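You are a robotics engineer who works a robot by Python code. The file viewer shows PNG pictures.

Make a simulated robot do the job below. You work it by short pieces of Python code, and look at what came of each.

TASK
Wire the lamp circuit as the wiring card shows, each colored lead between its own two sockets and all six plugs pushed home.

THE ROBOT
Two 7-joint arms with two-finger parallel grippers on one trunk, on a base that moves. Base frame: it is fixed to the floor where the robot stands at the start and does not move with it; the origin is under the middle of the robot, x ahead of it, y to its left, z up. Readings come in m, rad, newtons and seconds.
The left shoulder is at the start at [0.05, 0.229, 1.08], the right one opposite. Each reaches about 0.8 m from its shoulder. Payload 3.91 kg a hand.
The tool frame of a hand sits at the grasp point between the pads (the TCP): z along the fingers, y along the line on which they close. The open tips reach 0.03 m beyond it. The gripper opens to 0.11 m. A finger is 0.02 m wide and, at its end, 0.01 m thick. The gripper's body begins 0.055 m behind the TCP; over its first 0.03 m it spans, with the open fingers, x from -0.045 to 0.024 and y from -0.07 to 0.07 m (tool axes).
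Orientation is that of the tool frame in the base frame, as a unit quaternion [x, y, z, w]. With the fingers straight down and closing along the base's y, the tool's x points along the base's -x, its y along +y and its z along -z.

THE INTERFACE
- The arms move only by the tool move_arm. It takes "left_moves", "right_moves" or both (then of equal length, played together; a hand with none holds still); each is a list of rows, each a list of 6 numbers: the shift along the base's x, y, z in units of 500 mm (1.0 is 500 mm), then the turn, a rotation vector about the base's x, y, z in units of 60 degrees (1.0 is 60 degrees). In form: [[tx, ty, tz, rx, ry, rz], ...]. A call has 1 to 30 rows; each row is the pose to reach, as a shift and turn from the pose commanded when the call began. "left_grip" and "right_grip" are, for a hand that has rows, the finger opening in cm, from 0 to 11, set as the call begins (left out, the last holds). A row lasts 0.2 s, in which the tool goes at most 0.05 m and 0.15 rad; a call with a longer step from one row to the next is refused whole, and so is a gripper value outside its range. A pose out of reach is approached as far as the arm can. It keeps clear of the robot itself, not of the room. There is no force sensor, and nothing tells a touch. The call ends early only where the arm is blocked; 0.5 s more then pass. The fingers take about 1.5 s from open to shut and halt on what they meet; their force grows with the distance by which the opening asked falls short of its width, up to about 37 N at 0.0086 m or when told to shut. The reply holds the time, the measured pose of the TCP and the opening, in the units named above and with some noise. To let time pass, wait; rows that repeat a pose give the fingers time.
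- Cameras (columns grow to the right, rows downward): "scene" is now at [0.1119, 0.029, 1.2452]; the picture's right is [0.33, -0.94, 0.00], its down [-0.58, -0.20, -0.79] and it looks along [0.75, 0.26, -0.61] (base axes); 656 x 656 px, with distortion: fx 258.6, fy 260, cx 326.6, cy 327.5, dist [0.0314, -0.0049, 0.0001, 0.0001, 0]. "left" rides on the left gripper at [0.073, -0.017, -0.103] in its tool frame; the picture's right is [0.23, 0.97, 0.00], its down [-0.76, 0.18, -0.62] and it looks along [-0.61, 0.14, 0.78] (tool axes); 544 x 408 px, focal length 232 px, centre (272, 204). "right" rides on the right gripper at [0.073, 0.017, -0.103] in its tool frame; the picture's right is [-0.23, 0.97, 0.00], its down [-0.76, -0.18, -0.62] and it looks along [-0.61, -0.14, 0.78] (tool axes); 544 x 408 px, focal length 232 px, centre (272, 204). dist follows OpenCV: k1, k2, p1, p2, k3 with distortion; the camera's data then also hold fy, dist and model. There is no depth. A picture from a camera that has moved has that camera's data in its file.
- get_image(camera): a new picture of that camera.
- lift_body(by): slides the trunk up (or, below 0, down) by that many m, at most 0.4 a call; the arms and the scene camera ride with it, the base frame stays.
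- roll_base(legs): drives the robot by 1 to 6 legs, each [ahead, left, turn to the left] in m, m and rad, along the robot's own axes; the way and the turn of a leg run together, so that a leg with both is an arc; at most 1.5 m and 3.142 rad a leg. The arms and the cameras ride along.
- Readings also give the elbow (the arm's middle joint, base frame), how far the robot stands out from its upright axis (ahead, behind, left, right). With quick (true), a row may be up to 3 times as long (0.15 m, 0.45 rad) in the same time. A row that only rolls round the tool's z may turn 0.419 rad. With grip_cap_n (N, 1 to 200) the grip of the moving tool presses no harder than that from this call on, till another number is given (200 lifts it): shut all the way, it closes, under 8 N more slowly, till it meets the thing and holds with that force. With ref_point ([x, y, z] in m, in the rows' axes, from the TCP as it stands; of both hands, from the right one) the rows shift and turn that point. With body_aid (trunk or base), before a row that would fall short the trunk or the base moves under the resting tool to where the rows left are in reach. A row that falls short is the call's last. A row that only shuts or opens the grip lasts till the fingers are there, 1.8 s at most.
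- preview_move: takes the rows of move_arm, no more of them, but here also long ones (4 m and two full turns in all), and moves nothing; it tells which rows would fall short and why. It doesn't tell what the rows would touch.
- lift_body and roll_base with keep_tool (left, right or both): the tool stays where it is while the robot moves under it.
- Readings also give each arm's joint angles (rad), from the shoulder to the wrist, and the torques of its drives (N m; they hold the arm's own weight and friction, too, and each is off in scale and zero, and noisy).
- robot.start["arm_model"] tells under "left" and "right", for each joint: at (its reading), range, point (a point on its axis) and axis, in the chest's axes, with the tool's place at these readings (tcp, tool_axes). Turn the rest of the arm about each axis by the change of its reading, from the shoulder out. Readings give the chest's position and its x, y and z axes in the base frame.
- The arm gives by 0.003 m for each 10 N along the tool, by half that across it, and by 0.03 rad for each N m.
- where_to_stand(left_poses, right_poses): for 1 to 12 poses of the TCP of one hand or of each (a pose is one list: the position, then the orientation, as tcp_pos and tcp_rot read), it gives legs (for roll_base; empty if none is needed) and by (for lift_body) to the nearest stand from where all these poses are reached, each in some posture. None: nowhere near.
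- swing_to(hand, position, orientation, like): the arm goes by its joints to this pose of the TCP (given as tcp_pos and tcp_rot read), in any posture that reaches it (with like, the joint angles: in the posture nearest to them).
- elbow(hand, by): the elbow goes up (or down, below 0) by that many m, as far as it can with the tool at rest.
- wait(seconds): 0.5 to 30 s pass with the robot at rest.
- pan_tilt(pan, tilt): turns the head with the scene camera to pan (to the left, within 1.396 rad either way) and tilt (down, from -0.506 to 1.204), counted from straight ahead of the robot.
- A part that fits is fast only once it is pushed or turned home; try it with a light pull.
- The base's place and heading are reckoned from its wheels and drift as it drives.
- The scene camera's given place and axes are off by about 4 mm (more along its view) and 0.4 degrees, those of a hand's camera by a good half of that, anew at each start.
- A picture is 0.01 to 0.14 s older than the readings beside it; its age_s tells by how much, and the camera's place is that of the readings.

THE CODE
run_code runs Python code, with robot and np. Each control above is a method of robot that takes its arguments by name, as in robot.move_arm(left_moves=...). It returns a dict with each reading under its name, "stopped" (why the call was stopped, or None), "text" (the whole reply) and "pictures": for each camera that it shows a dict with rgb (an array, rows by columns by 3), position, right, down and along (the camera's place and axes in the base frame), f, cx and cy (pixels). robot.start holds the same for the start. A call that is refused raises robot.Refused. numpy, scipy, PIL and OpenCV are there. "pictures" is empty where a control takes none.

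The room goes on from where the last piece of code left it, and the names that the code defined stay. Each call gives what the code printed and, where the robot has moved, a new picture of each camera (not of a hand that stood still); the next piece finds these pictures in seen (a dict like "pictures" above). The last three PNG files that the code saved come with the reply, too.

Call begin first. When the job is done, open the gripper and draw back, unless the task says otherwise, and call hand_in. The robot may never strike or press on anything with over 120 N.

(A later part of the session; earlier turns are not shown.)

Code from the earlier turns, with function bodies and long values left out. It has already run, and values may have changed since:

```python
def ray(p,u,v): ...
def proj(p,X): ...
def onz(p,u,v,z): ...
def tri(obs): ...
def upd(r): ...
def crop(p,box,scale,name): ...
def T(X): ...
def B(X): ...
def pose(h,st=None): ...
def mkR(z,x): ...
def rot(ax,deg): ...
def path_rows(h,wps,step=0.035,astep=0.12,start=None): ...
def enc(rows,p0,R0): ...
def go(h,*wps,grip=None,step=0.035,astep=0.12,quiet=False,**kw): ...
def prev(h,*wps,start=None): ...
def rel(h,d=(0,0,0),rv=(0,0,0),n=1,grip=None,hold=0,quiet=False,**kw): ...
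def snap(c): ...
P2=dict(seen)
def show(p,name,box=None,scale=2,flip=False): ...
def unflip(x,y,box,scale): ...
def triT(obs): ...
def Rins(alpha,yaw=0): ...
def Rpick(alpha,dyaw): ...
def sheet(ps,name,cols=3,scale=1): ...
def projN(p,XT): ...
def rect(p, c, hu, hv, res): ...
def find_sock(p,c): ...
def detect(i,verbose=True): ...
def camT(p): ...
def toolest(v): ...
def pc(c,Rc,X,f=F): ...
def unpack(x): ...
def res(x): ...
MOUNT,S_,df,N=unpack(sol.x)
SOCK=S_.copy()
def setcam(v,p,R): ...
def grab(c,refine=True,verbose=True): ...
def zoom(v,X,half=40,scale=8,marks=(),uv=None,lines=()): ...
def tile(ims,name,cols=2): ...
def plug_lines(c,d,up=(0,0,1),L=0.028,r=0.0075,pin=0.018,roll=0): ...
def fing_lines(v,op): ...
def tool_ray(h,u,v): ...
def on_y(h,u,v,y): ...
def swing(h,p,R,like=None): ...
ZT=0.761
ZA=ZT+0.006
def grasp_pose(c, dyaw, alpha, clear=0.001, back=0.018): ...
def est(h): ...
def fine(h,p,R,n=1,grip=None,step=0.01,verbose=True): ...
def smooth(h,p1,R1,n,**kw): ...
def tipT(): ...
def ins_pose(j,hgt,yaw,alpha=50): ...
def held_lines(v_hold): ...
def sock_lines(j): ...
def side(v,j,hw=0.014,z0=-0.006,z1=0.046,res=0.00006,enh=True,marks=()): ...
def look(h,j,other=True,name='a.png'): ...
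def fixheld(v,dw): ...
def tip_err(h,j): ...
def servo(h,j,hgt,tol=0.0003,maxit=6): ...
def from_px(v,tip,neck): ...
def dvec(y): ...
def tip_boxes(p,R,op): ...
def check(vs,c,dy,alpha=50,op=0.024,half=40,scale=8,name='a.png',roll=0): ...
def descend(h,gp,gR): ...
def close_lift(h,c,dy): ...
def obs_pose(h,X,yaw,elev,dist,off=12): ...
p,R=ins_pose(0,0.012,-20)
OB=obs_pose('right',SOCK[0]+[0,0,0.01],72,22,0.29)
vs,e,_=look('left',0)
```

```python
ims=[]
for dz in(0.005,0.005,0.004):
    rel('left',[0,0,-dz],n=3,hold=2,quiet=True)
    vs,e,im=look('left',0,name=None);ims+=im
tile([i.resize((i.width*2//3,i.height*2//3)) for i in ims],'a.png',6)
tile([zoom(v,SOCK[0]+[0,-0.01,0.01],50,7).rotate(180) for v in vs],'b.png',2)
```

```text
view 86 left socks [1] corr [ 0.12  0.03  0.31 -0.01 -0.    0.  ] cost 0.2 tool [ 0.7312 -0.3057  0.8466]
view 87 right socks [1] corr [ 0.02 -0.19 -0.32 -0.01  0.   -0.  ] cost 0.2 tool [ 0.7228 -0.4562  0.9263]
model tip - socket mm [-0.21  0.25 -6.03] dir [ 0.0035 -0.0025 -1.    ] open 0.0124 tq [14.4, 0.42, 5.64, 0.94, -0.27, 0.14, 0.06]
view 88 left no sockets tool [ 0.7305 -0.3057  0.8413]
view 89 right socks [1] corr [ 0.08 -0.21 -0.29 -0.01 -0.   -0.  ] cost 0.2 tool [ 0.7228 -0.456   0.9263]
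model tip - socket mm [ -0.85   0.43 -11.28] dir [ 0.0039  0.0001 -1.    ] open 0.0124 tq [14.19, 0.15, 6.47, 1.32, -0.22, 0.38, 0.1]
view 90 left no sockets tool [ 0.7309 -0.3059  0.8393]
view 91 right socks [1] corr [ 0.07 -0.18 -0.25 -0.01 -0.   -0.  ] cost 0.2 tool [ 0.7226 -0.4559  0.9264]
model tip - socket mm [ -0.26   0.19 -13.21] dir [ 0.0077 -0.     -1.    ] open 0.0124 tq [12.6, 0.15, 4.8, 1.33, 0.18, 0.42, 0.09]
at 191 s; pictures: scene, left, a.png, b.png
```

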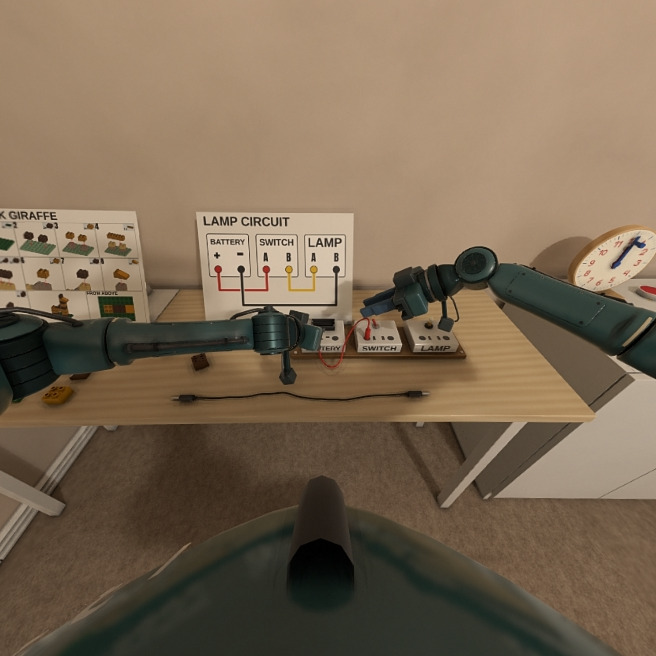

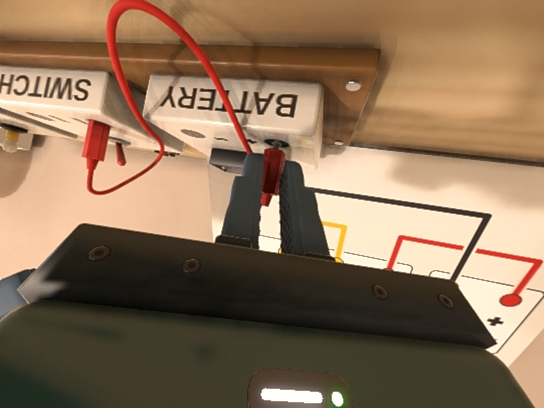

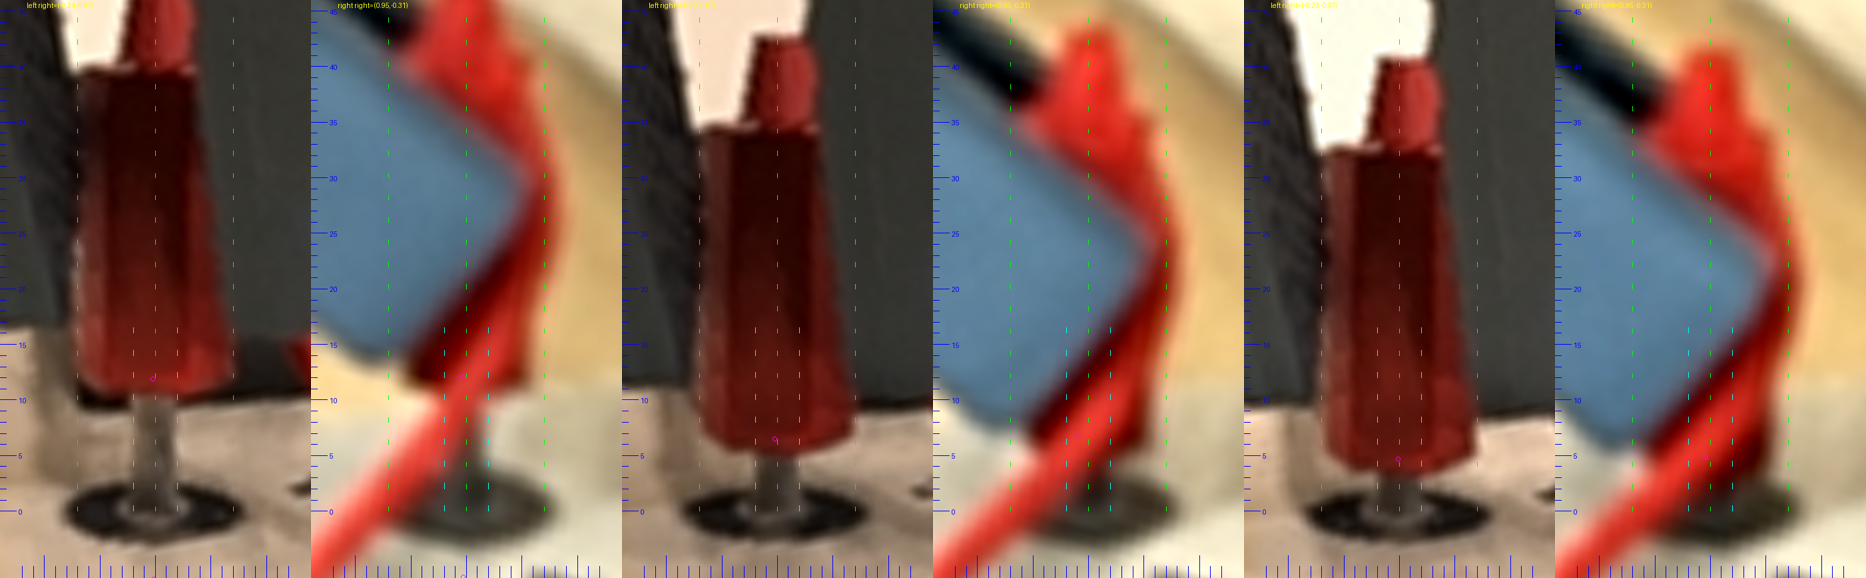

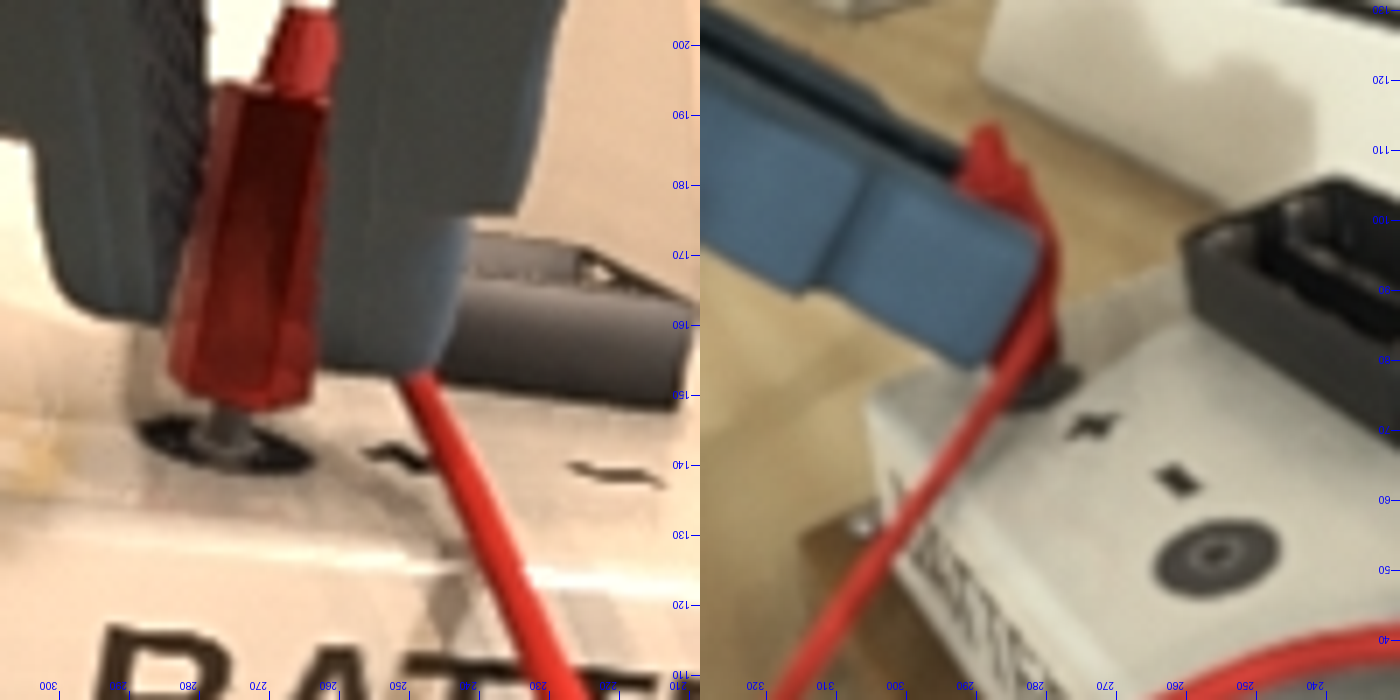

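```python
ims=[]
for dz in(0.004,0.003,0.0025):
    rel('left',[0,0,-dz],n=3,hold=2,quiet=True)
    vs,e,im=look('left',0,name=None);ims+=im
tile([i.resize((i.width*2//3,i.height*2//3)) for i in ims],'a.png',6)
tile([zoom(v,SOCK[0]+[0,-0.01,0.01],50,7).rotate(180) for v in vs],'b.png',2)
```

```text
view 92 left no sockets tool [ 0.7312 -0.3057  0.8358]
view 93 right socks [1] corr [ 0.08 -0.16 -0.21 -0.01 -0.   -0.  ] cost 0.1 tool [ 0.7226 -0.456   0.9264]
model tip - socket mm [  0.13   0.35 -16.71] dir [ 0.0095 -0.0012 -1.    ] open 0.0124 tq [11.63, -0.39, 4.12, 1.22, 0.29, 0.36, 0.08]
view 94 left no sockets tool [ 0.7312 -0.306   0.8344]
view 95 right socks [1] corr [ 0.53  0.05  0.45  0.01 -0.02 -0.01] cost 0.6 tool [ 0.7227 -0.4555  0.9263]
model tip - socket mm [  0.25  -0.12 -18.06] dir [ 0.0112 -0.0038 -0.9999] open 0.0124 tq [11.44, 0.54, 3.95, 0.7, 0.31, 0.16, 0.09]
view 96 left no sockets tool [ 0.7307 -0.3055  0.8344]
view 97 right socks [1] corr [ 0.55  0.05  0.45  0.01 -0.02 -0.01] cost 0.7 tool [ 0.7229 -0.4554  0.926 ]
model tip - socket mm [ -0.14   0.37 -18.01] dir [ 0.0133 -0.0041 -0.9999] open 0.0124 tq [9.37, 0.56, 2.17, 0.7, 0.64, 0.09, 0.1]
at 195 s; pictures: scene, left, a.png, b.png
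```

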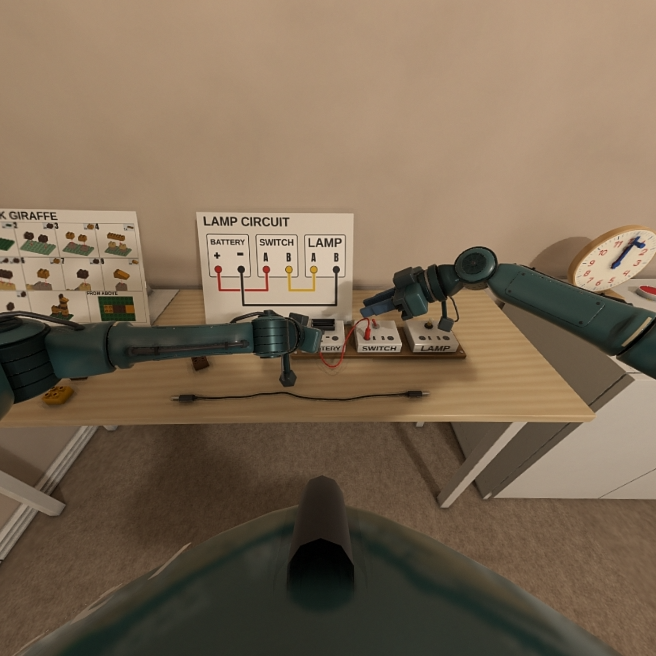

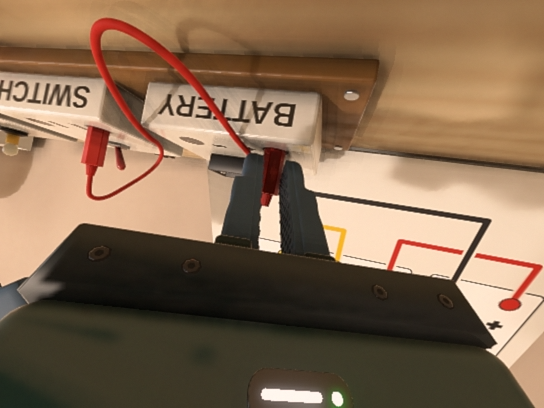

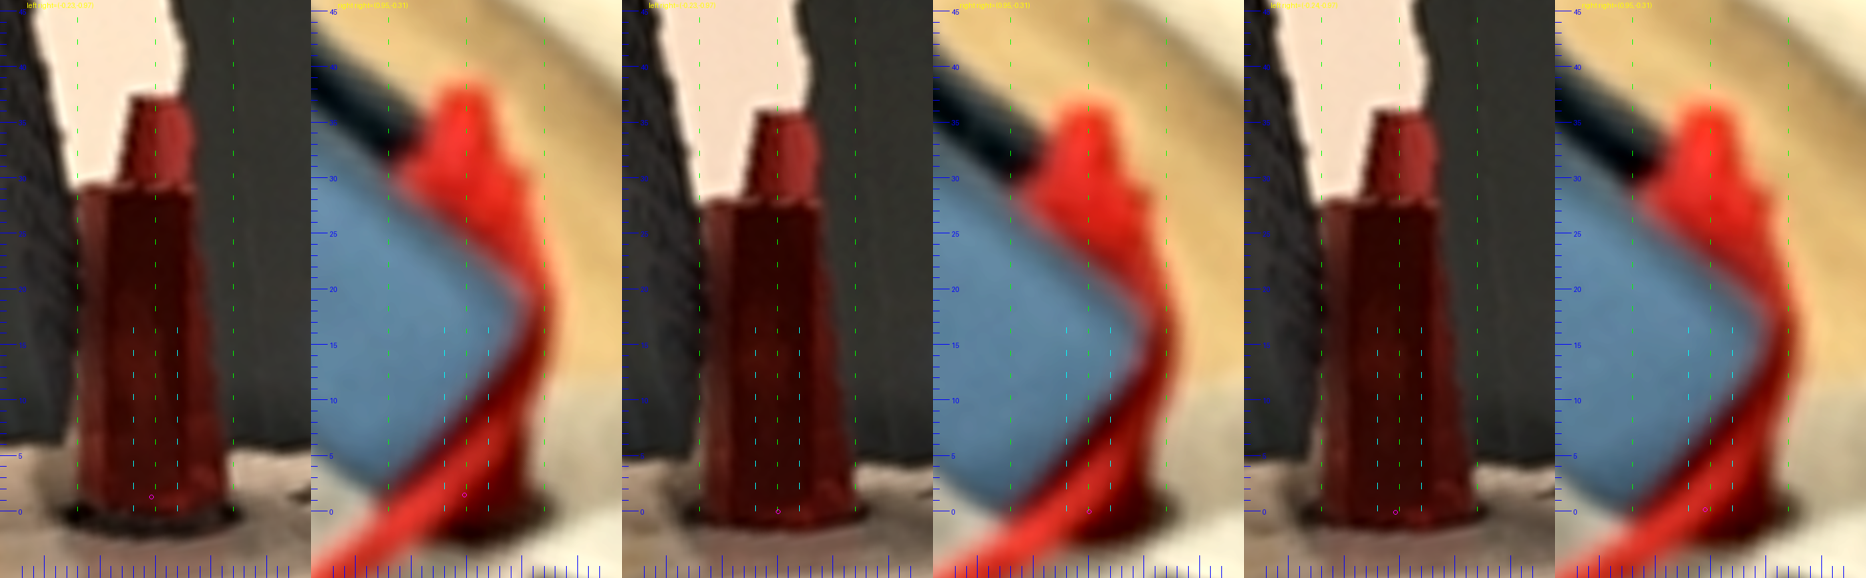

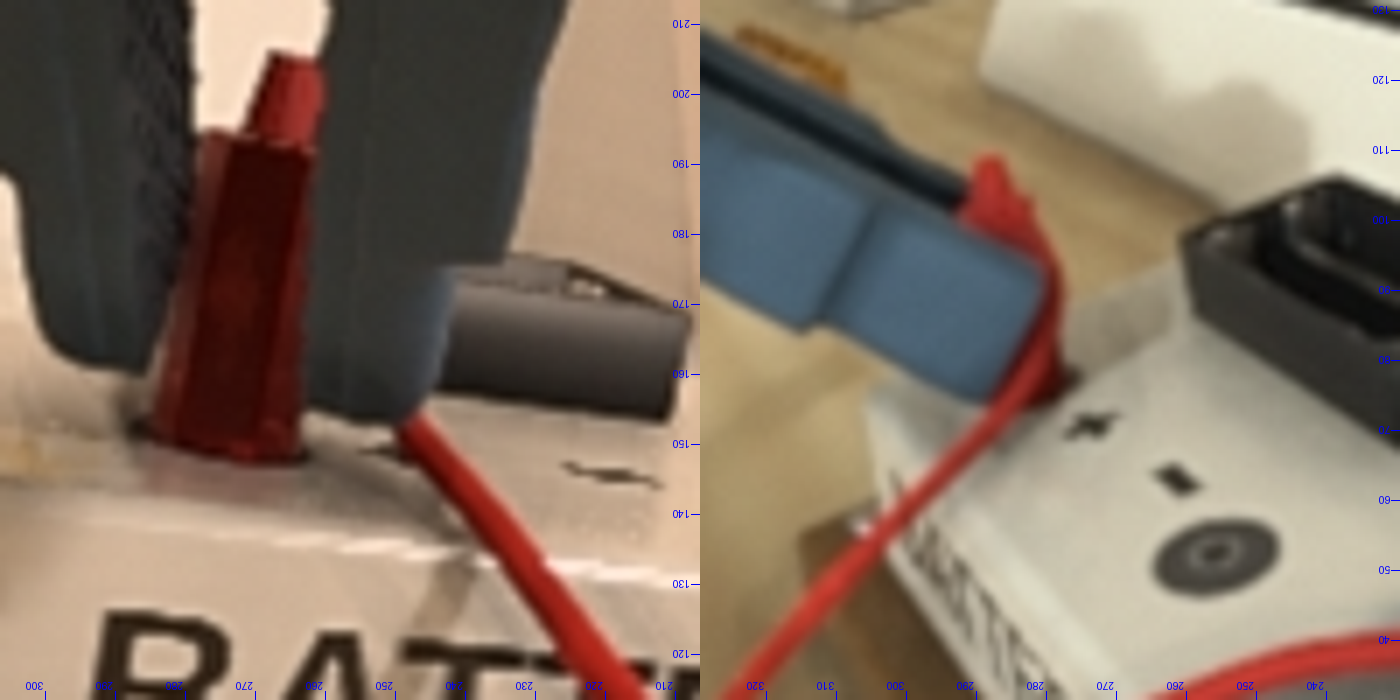

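```python
def release(h,j,back=0.007,op=2.2,dist=0.05,other=True):
    rel(h,[0,0,back],n=3,hold=1)
    rel(h,grip=op,hold=4)
    p,R=pose(h);zt=R.apply([0,0,1])
    rel(h,-zt*dist,n=8,hold=1)
    vs=[grab(h)]+([grab('left' if h=='right' else 'right')] if other else [])
    tile([side(v,j) for v in vs],'a.png',len(vs))
release('left',0)
```

```text
left pos [ 0.7314 -0.3054  0.8345] open 0.0124 tq [14.75, -0.25, 5.95, 1.24, -0.01, 0.38, 0.01]
left pos [ 0.7304 -0.3069  0.834 ] open 0.0224 tq [15.06, 0.2, 6.8, 1.53, -0.38, 0.29, 0.09]
left pos [ 0.694  -0.2928  0.8646] open 0.0225 tq [14.66, 0.11, 7.04, 1.04, -0.61, 0.15, 0.06]
view 98 left socks [1] corr [ 0.49  0.31  1.26 -0.01 -0.02  0.01] cost 1.8 tool [ 0.6951 -0.2928  0.866 ]
view 99 right socks [1] corr [ 0.76 -0.16  0.08 -0.   -0.02 -0.01] cost 0.7 tool [ 0.7236 -0.4557  0.9253]
at 200 s; pictures: scene, left, a.png
```

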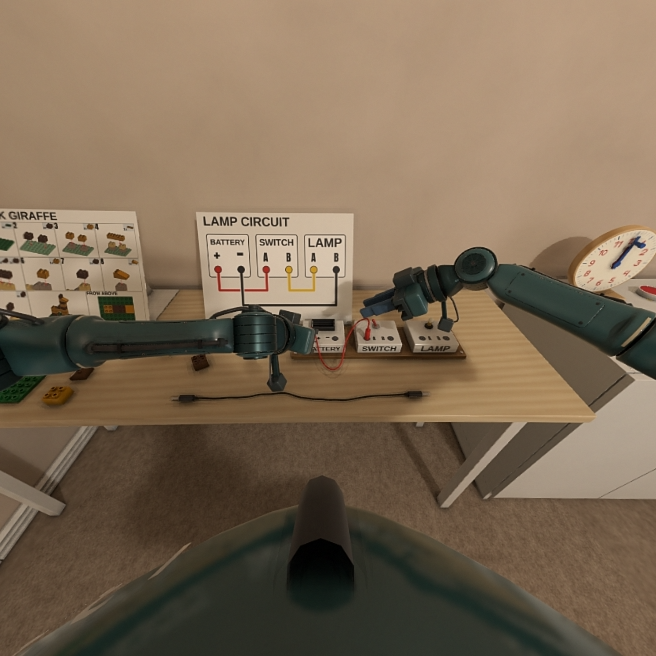

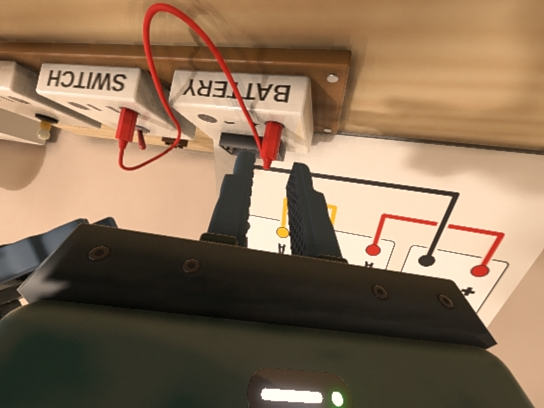

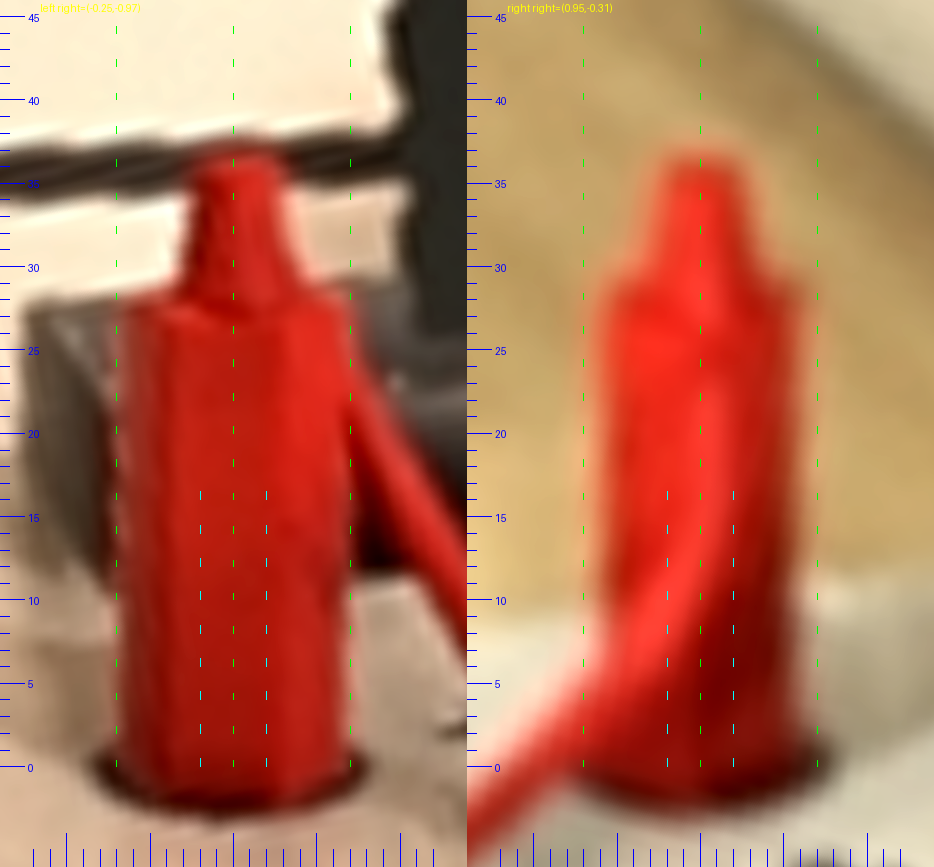

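```python
go('right',([0.66,-0.56,0.98],Rins(50,60)),([0.55,-0.75,1.02],Rins(30,30)))
go('left',([0.65,-0.27,0.93],Rins(50,-20)),([0.62,-0.12,0.98],Rins(20,0)))
s1=grab('scene');y0=T(onz(P2['scene'],163,352,ZA));print(y0)
gp,gR=grasp_pose(y0,-90,50)
WP=[([0.66,0.0,0.96],Rins(0,70)),([0.71,0.06,0.92],Rpick(70,-90)),(gp+[0,0,0.08],gR)]
prev('left',*WP,(gp,gR))
```

```text
right pos [ 0.5515 -0.7497  1.0207] err mm [1.5 0.3 0.7] rot err deg [-0.16  0.19  0.07] open 0.0242 q [1.524, 1.66, -1.175, 2.012, 1.805, -1.37, -0.148]
left pos [ 0.6201 -0.1211  0.9817] err mm [ 0.1 -1.1  1.7] rot err deg [-0.1   0.21 -0.44] open 0.0225 q [1.737, 0.984, -1.501, 2.044, 1.445, -1.541, 1.056]
view 100 scene
[0.744 0.067 0.767]
left hand would fall short: row 3, 4 (row 3: the arm is stretched; short by 0.011 m and 0.052 rad; no clear posture reaches the last pose from here; it does with the base 0.1 m ahead and 0.0 to the left; it does with the tool turned by [0.157, -0.367, 0.332] rad about the base axes; with body_aid the robot looks for a place from which the rows are in reach)
at 205 s; pictures: scene, right, left
```

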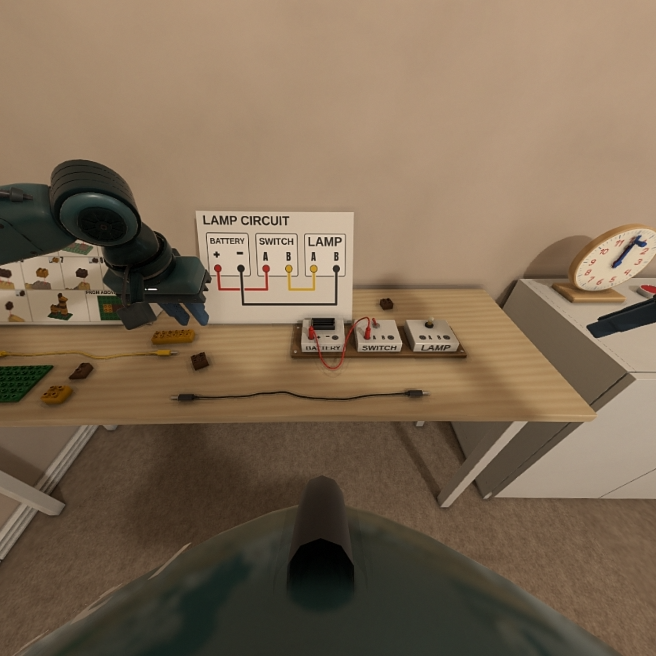

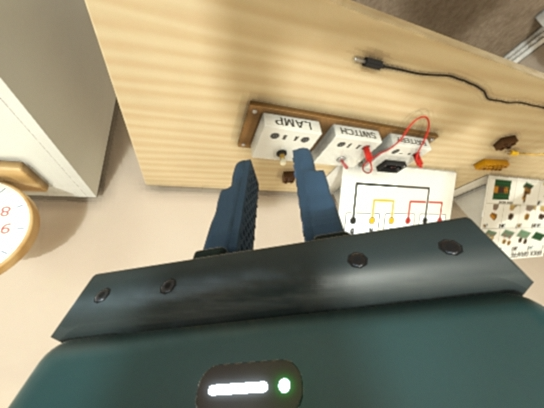

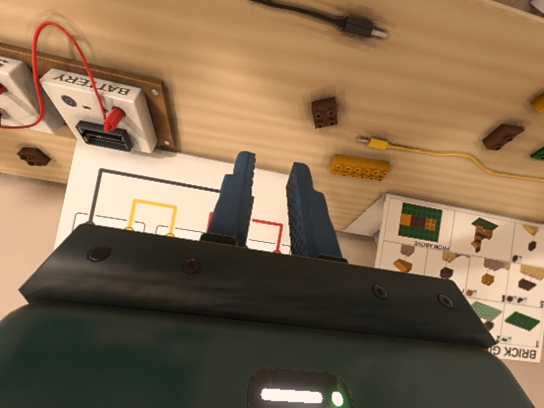

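```python
r=upd(robot.roll_base(legs=[[0.02,0.25,0.0]]))
print(r['text']);print(T(r['chest position']),pose('left')[0])
WP=[([0.68,0.10,0.96],Rins(0,70)),([0.71,0.09,0.92],Rpick(70,-90)),(gp+[0,0,0.08],gR)]
prev('left',*WP,(gp,gR))
```

```text
clock: 207.4
left_tcp_pos: [0.5486, 0.3638, 0.9822]
left_tcp_rot: [-0.18, 0.968, 0.032, 0.17]
left_opening: 0.0225
left_joint angles: [1.737, 0.984, -1.503, 2.044, 1.443, -1.541, 1.058]
left_joint torques: [13.05, -0.29, 6.83, -1.0, -0.32, 0.12, 0.09]
left_elbow: [0.2522, 0.5195, 1.1138]
right_tcp_pos: [0.7149, -0.2484, 1.0195]
right_tcp_rot: [-0.421, 0.87, 0.111, 0.23]
right_opening: 0.0242
right_joint angles: [1.522, 1.658, -1.175, 2.012, 1.805, -1.37, -0.15]
right_joint torques: [4.75, 1.9, 6.52, -1.96, 0.27, 0.6, -0.01]
right_elbow: [0.4346, -0.4993, 1.0904]
trunk travel left (down, up): [-0.302, 0.201]
robot x, y, heading: [0.2046, -0.0085, 0.369]
stands out: [0.481, 0.295, 0.537, 0.598]
chest position: [0.2016, -0.0102, 1.082]
chest axes: [[0.9333, 0.3591, 0.0001], [-0.3591, 0.9333, 0.0003], [0.0, -0.0003, 1.0]]
head pan, tilt: [0.0, 0.7]
[ 0.1834 -0.0844  1.082 ] [0.6445 0.1337 0.9822]
every row is in reach
at 207 s; pictures: scene, right, left
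```

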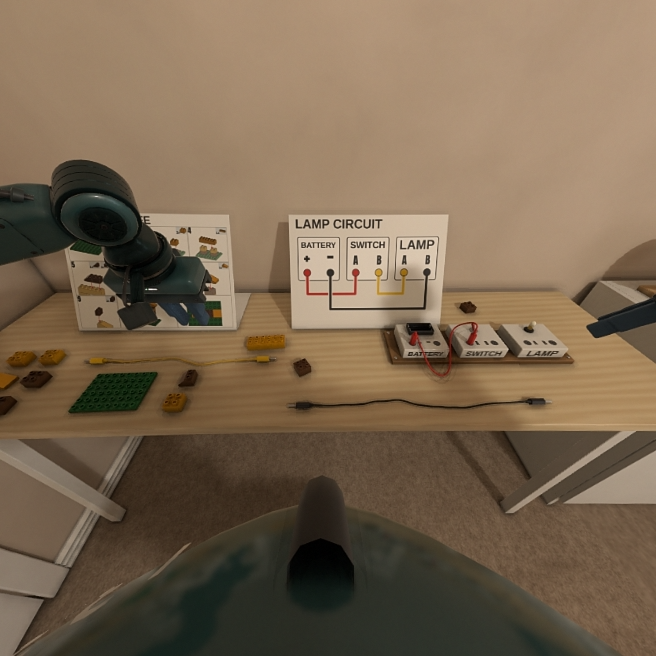

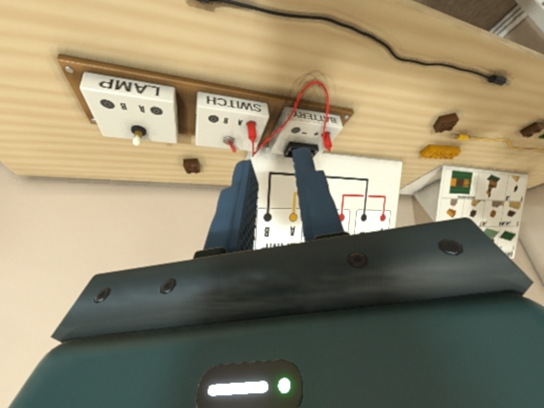

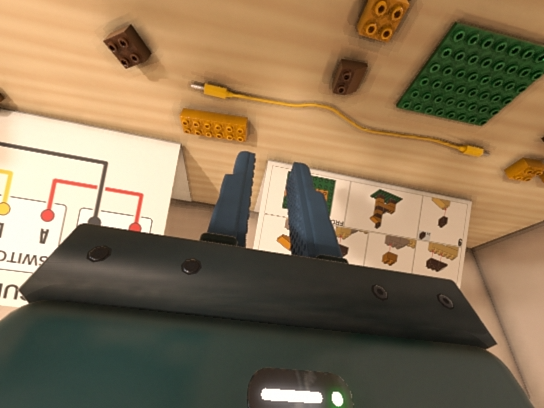

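```python
a0=grab('left',refine=False)
c,dy=from_px(a0,(191.5,85.5),(234,95));print(c,dy)
print('card foot',T(onz(a0,268,160,ZT)),'long brick',T(onz(a0,184,109,ZT)),T(onz(a0,248,117,ZT)),'slope',T(onz(a0,348,80,0.775)),'YL',T(onz(a0,474,151,ZA)))
gp,gR=grasp_pose(c,dy,50)
go('left',*WP[:2],(gp+[0,0,0.06],gR),grip=2.4,step=0.025,astep=0.1)
a=grab('left',refine=False)
check([a0,a],c,dy)
```

```text
view 101 left no sockets tool [0.6451 0.1335 0.9817]
len 0.05582513193442141
[0.7392 0.0604 0.767 ] -89.38232815286074
card foot [0.8565 0.1529 0.761 ] long brick [0.7846 0.0122 0.761 ] [0.7737 0.1065 0.761 ] slope [0.6795 0.2167 0.775 ] YL [0.7389 0.4567 0.767 ]
left pos [0.7377 0.0759 0.851 ] err mm [-1.3 -0.3  0.4] rot err deg [ 0.08 -0.25  0.03] open 0.0244 q [1.269, 0.747, -1.337, 1.302, 1.976, -1.19, 1.993]
view 102 left no sockets tool [0.7385 0.0752 0.8504]
at 213 s; pictures: scene, left, a.png
```

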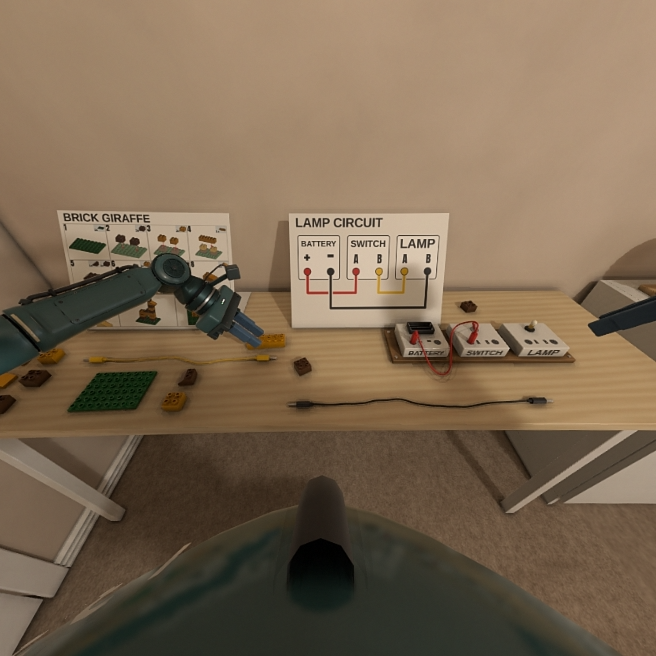

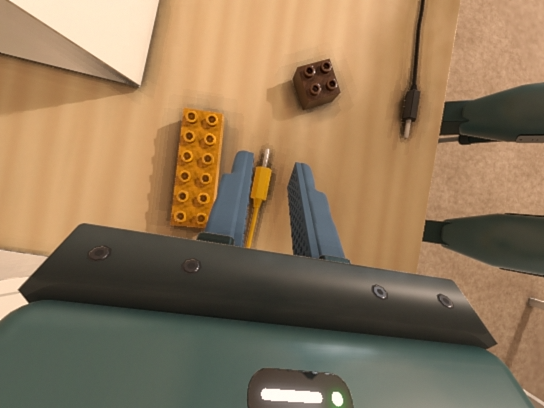

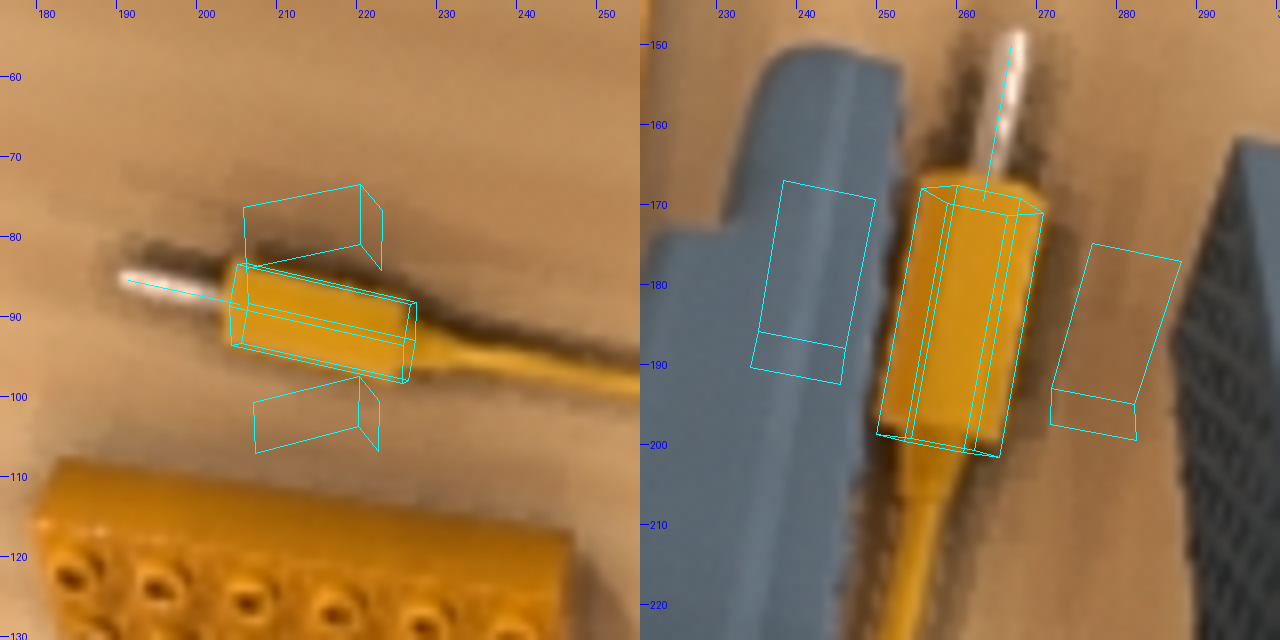

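```python
c=c+[-0.0002,-0.0014,0]
gp,gR=grasp_pose(c,dy,50,back=0.0185)
fine('left',gp+[0,0,0.015],gR)
b0=grab('left')
b=descend('left',gp,gR)
check([b0,b],c,dy)
```

```text
left at [0.7392 0.0754 0.8053] err mm [ 0.4  0.1 -0.3] rot [0.04 0.2  0.07] open 0.0244 tq [16.96, 2.22, 6.54, 2.04, 0.4, 0.27, 0.11]
view 103 left no sockets tool [0.7392 0.0754 0.8053]
err [1.4638 0.004  3.3478]
left pos [0.7392 0.0759 0.7895] open 0.0244 tq [16.46, 1.88, 6.33, 1.81, 0.49, 0.2, 0.09]
view 106 left no sockets tool [0.739  0.076  0.7898]
err [ 0.2288  0.6532 -0.8257] [-0.0047  0.1416  0.1089]
at 217 s; pictures: scene, left, a.png
```

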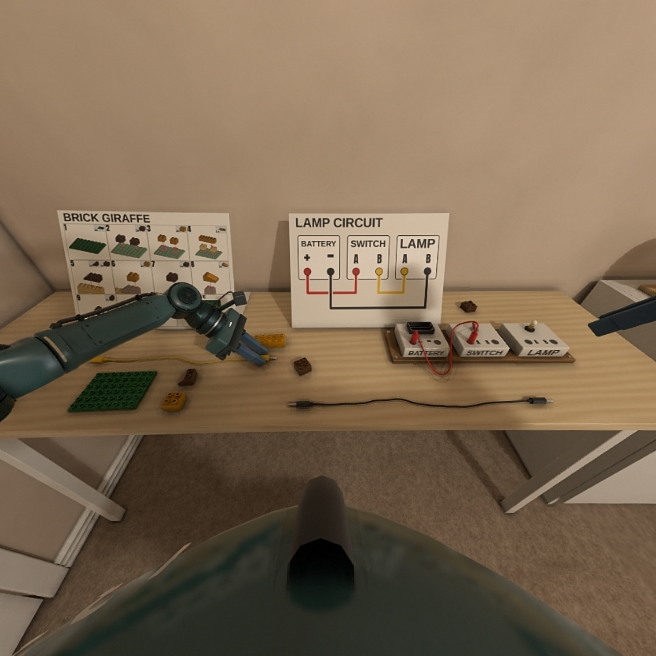

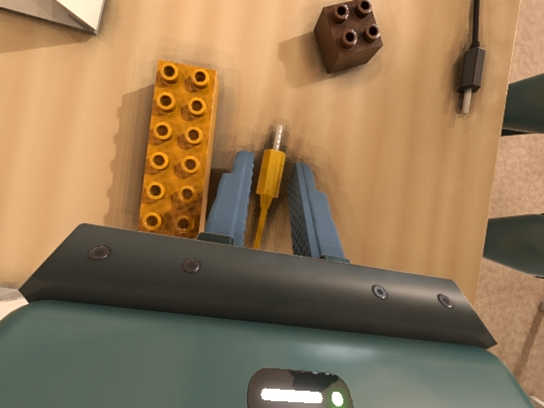

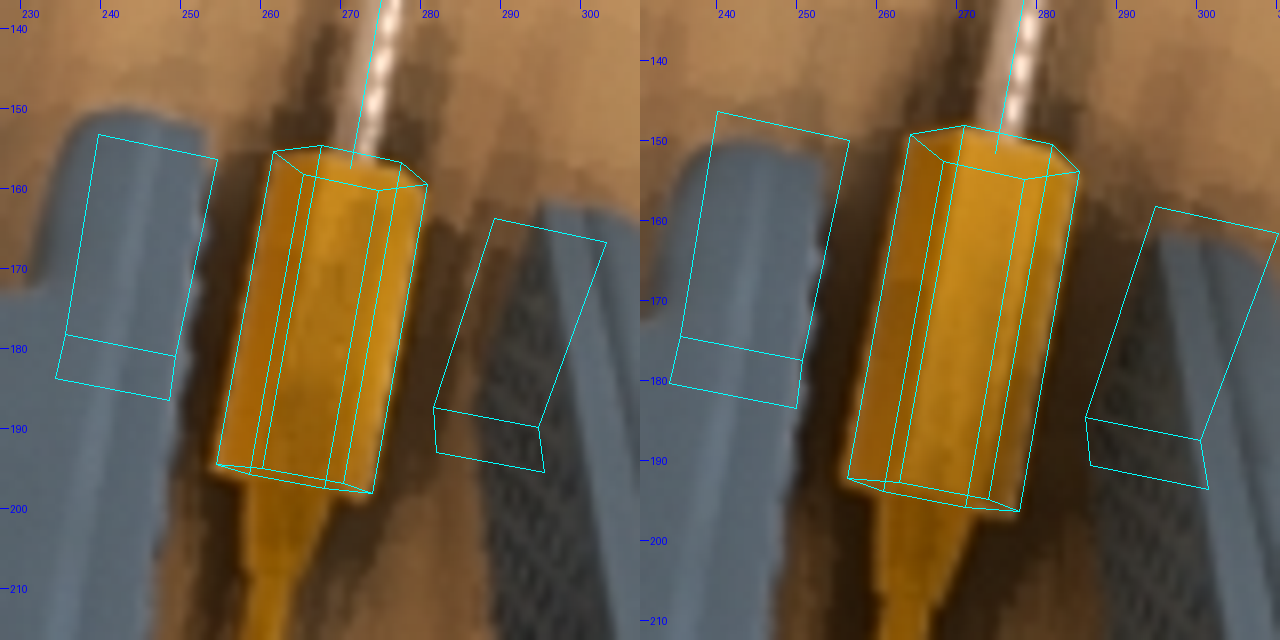

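```python
c=c+[0,0.0004,0]
g1,g2=close_lift('left',c,dy)
WP=[([0.735,0.10,0.87],gR),([0.725,0.20,0.96],Rins(0,90)),([0.71,0.31,1.03],Rins(45,70)),([0.705,0.38,1.07],Rins(50,60)),([0.705,0.385,1.16],Rins(50,60))]
prev('left',*WP,([0.62,0.15,1.18],Rins(50,-30)))
```

```text
left pos [0.7392 0.0759 0.7895] open 0.0126 tq [16.93, 2.05, 6.5, 1.61, 0.47, 0.2, 0.06]
view 107 left no sockets tool [0.739  0.076  0.7898]
{'c': array([-0.002 ,  0.    ,  0.0281]), 'd': array([0.766 , 0.    , 0.6428])}
left pos [0.7382 0.0758 0.8102] open 0.0126 tq [17.22, 1.9, 6.88, 1.56, 0.49, 0.23, 0.08]
view 108 left no sockets tool [0.7385 0.0753 0.8103]
every row is in reach
at 219 s; pictures: scene, left, a.png
```

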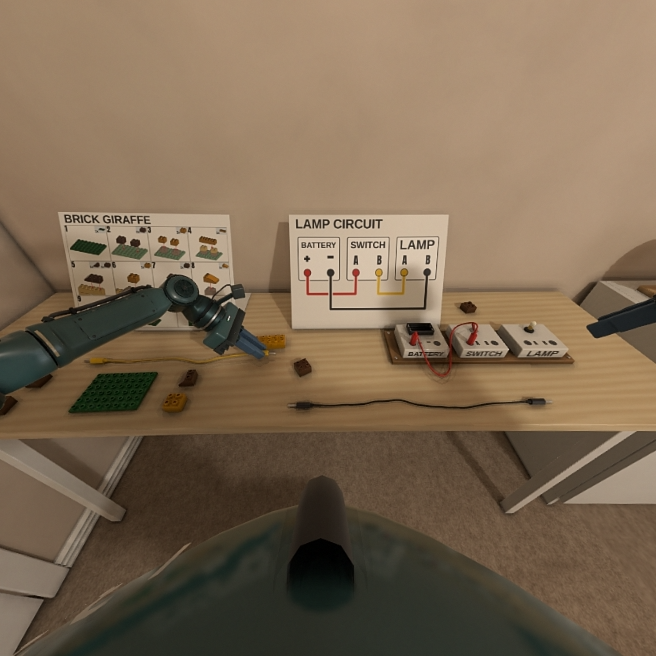

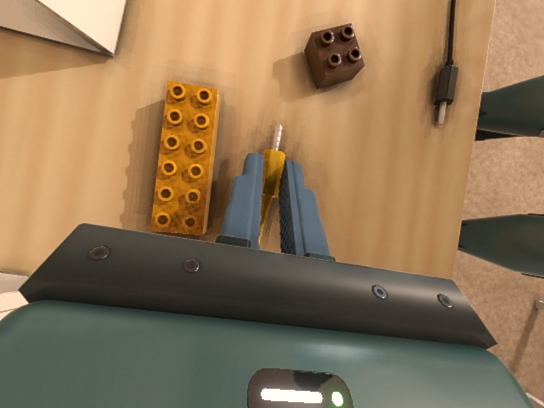

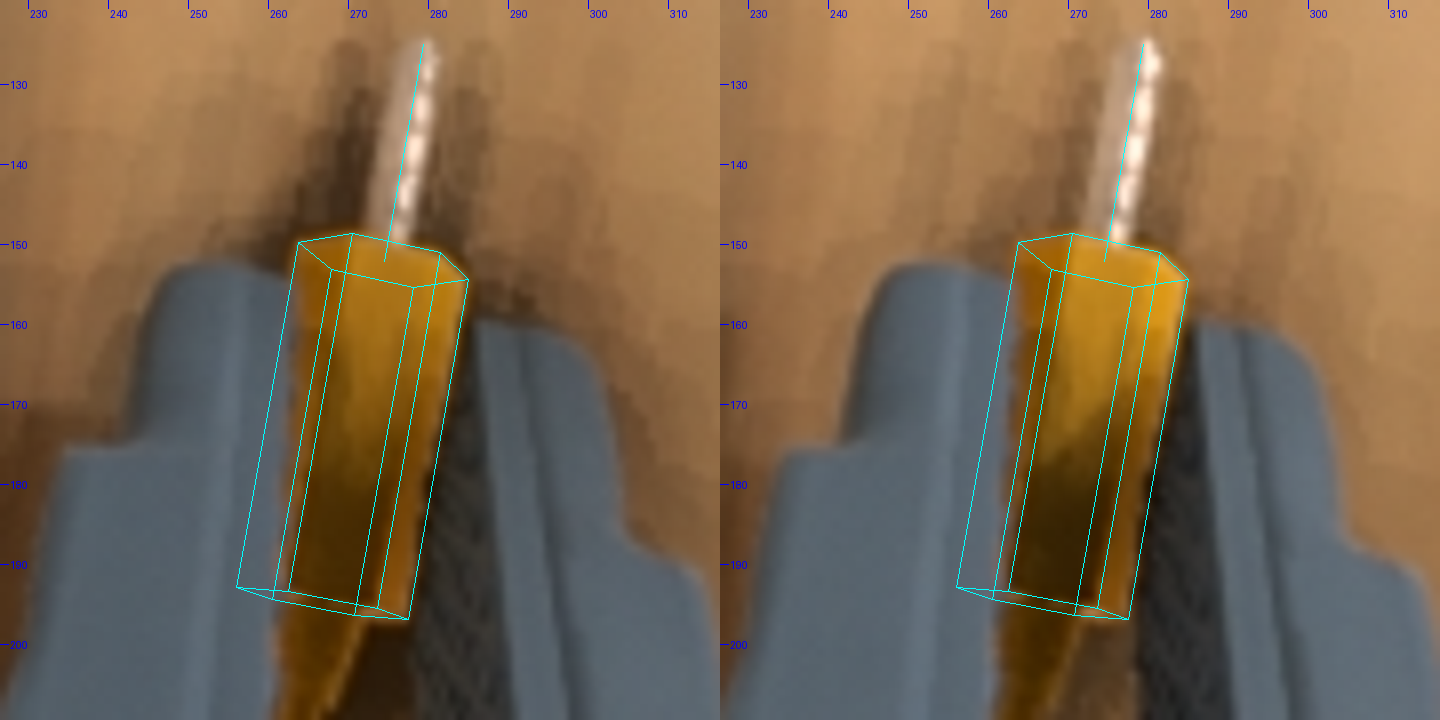

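```python
go('left',*WP[:4],step=0.015,astep=0.08)
s1=grab('scene')
smooth('left',[0.705,0.385,1.19],Rins(50,60),14)
upd(robot.wait(seconds=3))
s2=grab('scene')
tile([zoom(s,None,130,3,uv=(135,300)) for s in(s1,s2)],'a.png',2)
```

```text
left pos [0.7081 0.3797 1.0695] err mm [ 3.1 -0.3 -0.5] rot err deg [-0.08  0.07 -0.14] open 0.0126 q [1.991, 1.112, -1.763, 1.724, 0.899, -1.747, 1.513]
view 109 scene
left pos [0.7026 0.3838 1.1894] err [-2.4 -1.2 -0.6] open 0.0126 q [2.197, 0.998, -1.703, 1.515, 0.974, -1.868, 1.279]
view 110 scene
at 233 s; pictures: scene, left, a.png
```

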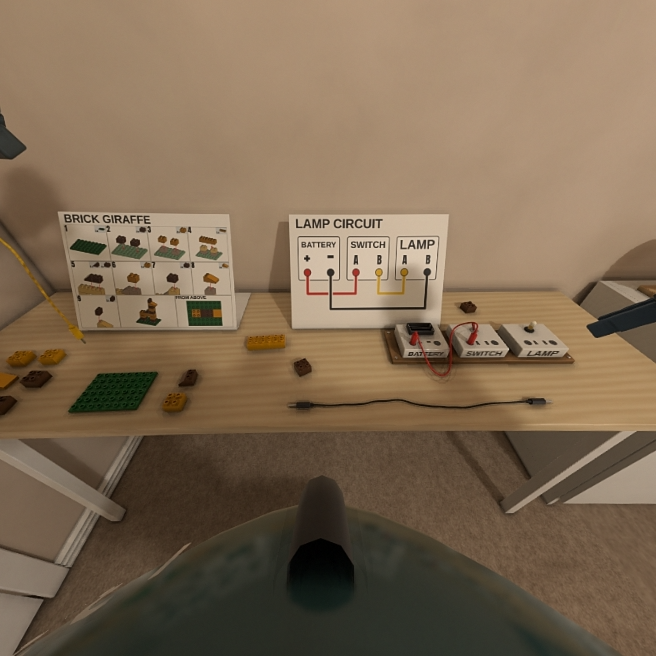

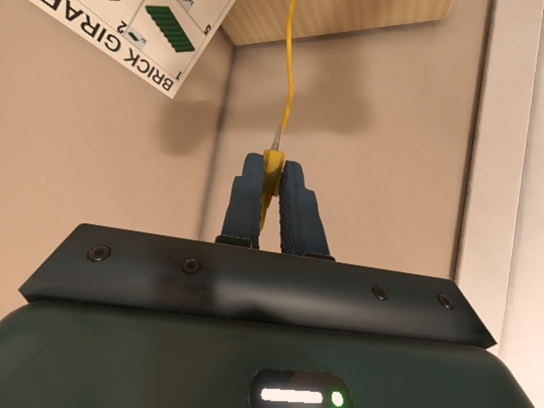

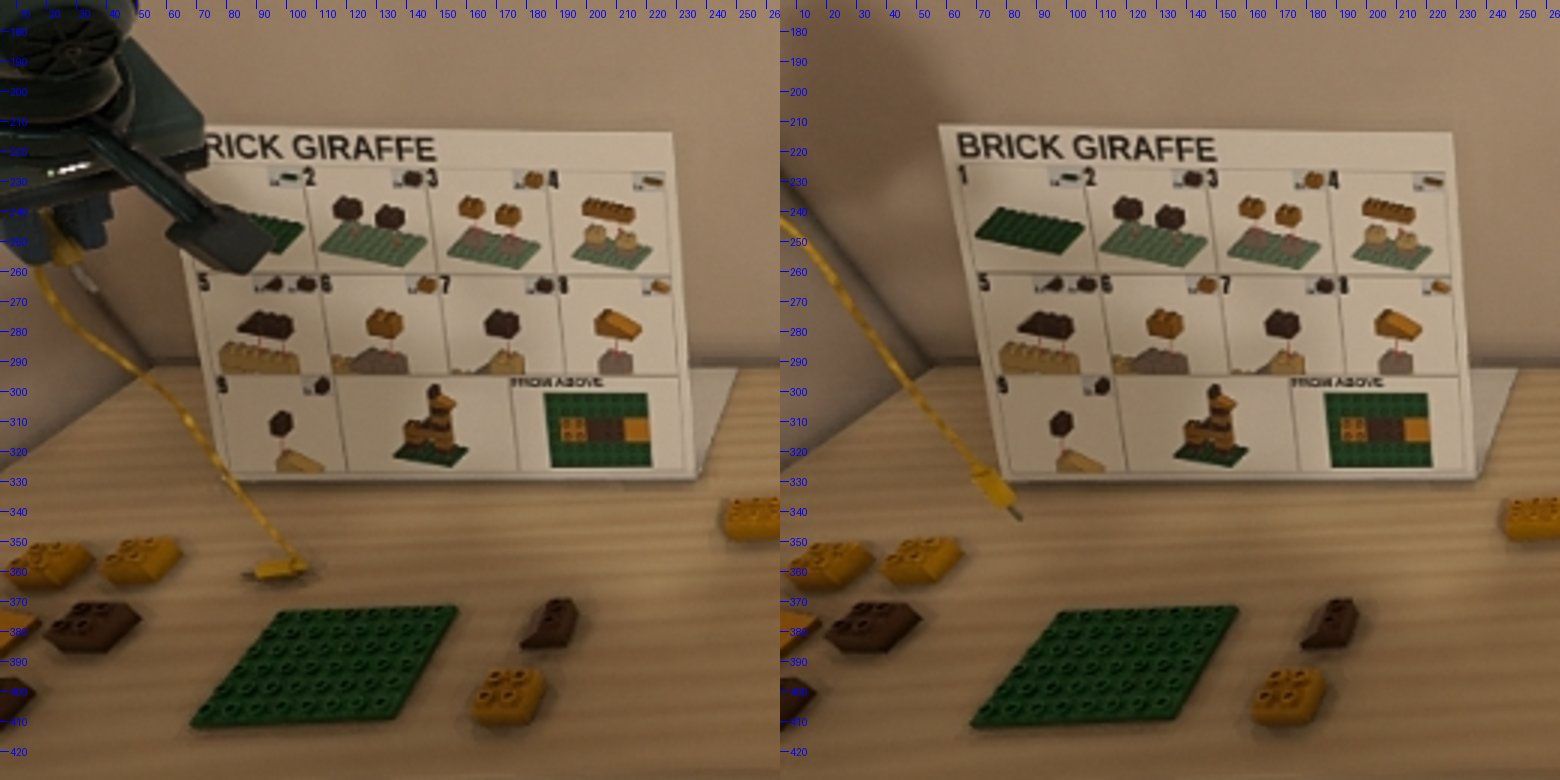

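```python
go('right',([0.50,-0.54,1.06],Rins(20,20)))
smooth('left',[0.62,0.22,1.24],Rins(50,10),25)
smooth('left',[0.60,0.05,1.24],Rins(50,-30),25)
upd(robot.wait(seconds=2))
s1=grab('scene')
r=upd(robot.roll_base(legs=[[0.0,-0.43,0.0]]))
upd(robot.wait(seconds=3))
print(r['text']);print(T(r['chest position']),pose('left')[0],pose('right')[0])
show(s1,'a.png',scale=1)
```

```text
right pos [ 0.5008 -0.5416  1.0609] err mm [ 0.8 -1.6  0.9] rot err deg [ 0.14 -0.54 -0.18] open 0.0242 q [1.576, 1.763, -1.023, 2.007, 1.843, -1.712, -0.049]
left pos [0.6201 0.2211 1.2414] err [0.1 1.1 1.4] open 0.0126 q [2.332, 1.105, -1.445, 1.96, 1.442, -1.726, 0.965]
left pos [0.6002 0.0488 1.2387] err [ 0.2 -1.2 -1.3] open 0.0126 q [2.227, 0.902, -1.314, 1.974, 1.735, -1.398, 0.709]
view 111 scene
clock: 253.0
left_tcp_pos: [0.6961, -0.143, 1.2391]
left_tcp_rot: [0.068, 0.904, -0.033, 0.42]
left_opening: 0.0126
left_joint angles: [2.229, 0.902, -1.314, 1.976, 1.735, -1.4, 0.709]
left_joint torques: [9.91, -1.25, 5.39, -3.21, -0.4, 0.62, 0.07]
left_elbow: [0.3933, 0.0836, 1.211]
right_tcp_pos: [0.823, -0.7299, 1.0601]
right_tcp_rot: [-0.35, 0.92, 0.062, 0.165]
right_opening: 0.0242
right_joint angles: [1.576, 1.759, -1.019, 2.004, 1.843, -1.716, -0.047]
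right_joint torques: [3.14, 1.14, 5.86, -2.22, 0.06, 0.43, 0.07]
right_elbow: [0.5618, -0.9211, 1.0924]
trunk travel left (down, up): [-0.3, 0.203]
robot x, y, heading: [0.359, -0.4191, 0.362]
stands out: [0.448, 0.295, 0.527, 0.595]
chest position: [0.3596, -0.4228, 1.0797]
chest axes: [[0.9344, 0.3561, 0.0], [-0.3561, 0.9344, -0.0003], [-0.0001, 0.0002, 1.0]]
head pan, tilt: [0.0, 0.7]
[ 0.1766 -0.5262  1.0797] [ 0.593  -0.392   1.2391] [ 0.4925 -0.984   1.06  ]
at 256 s; pictures: scene, right, left, a.png
```

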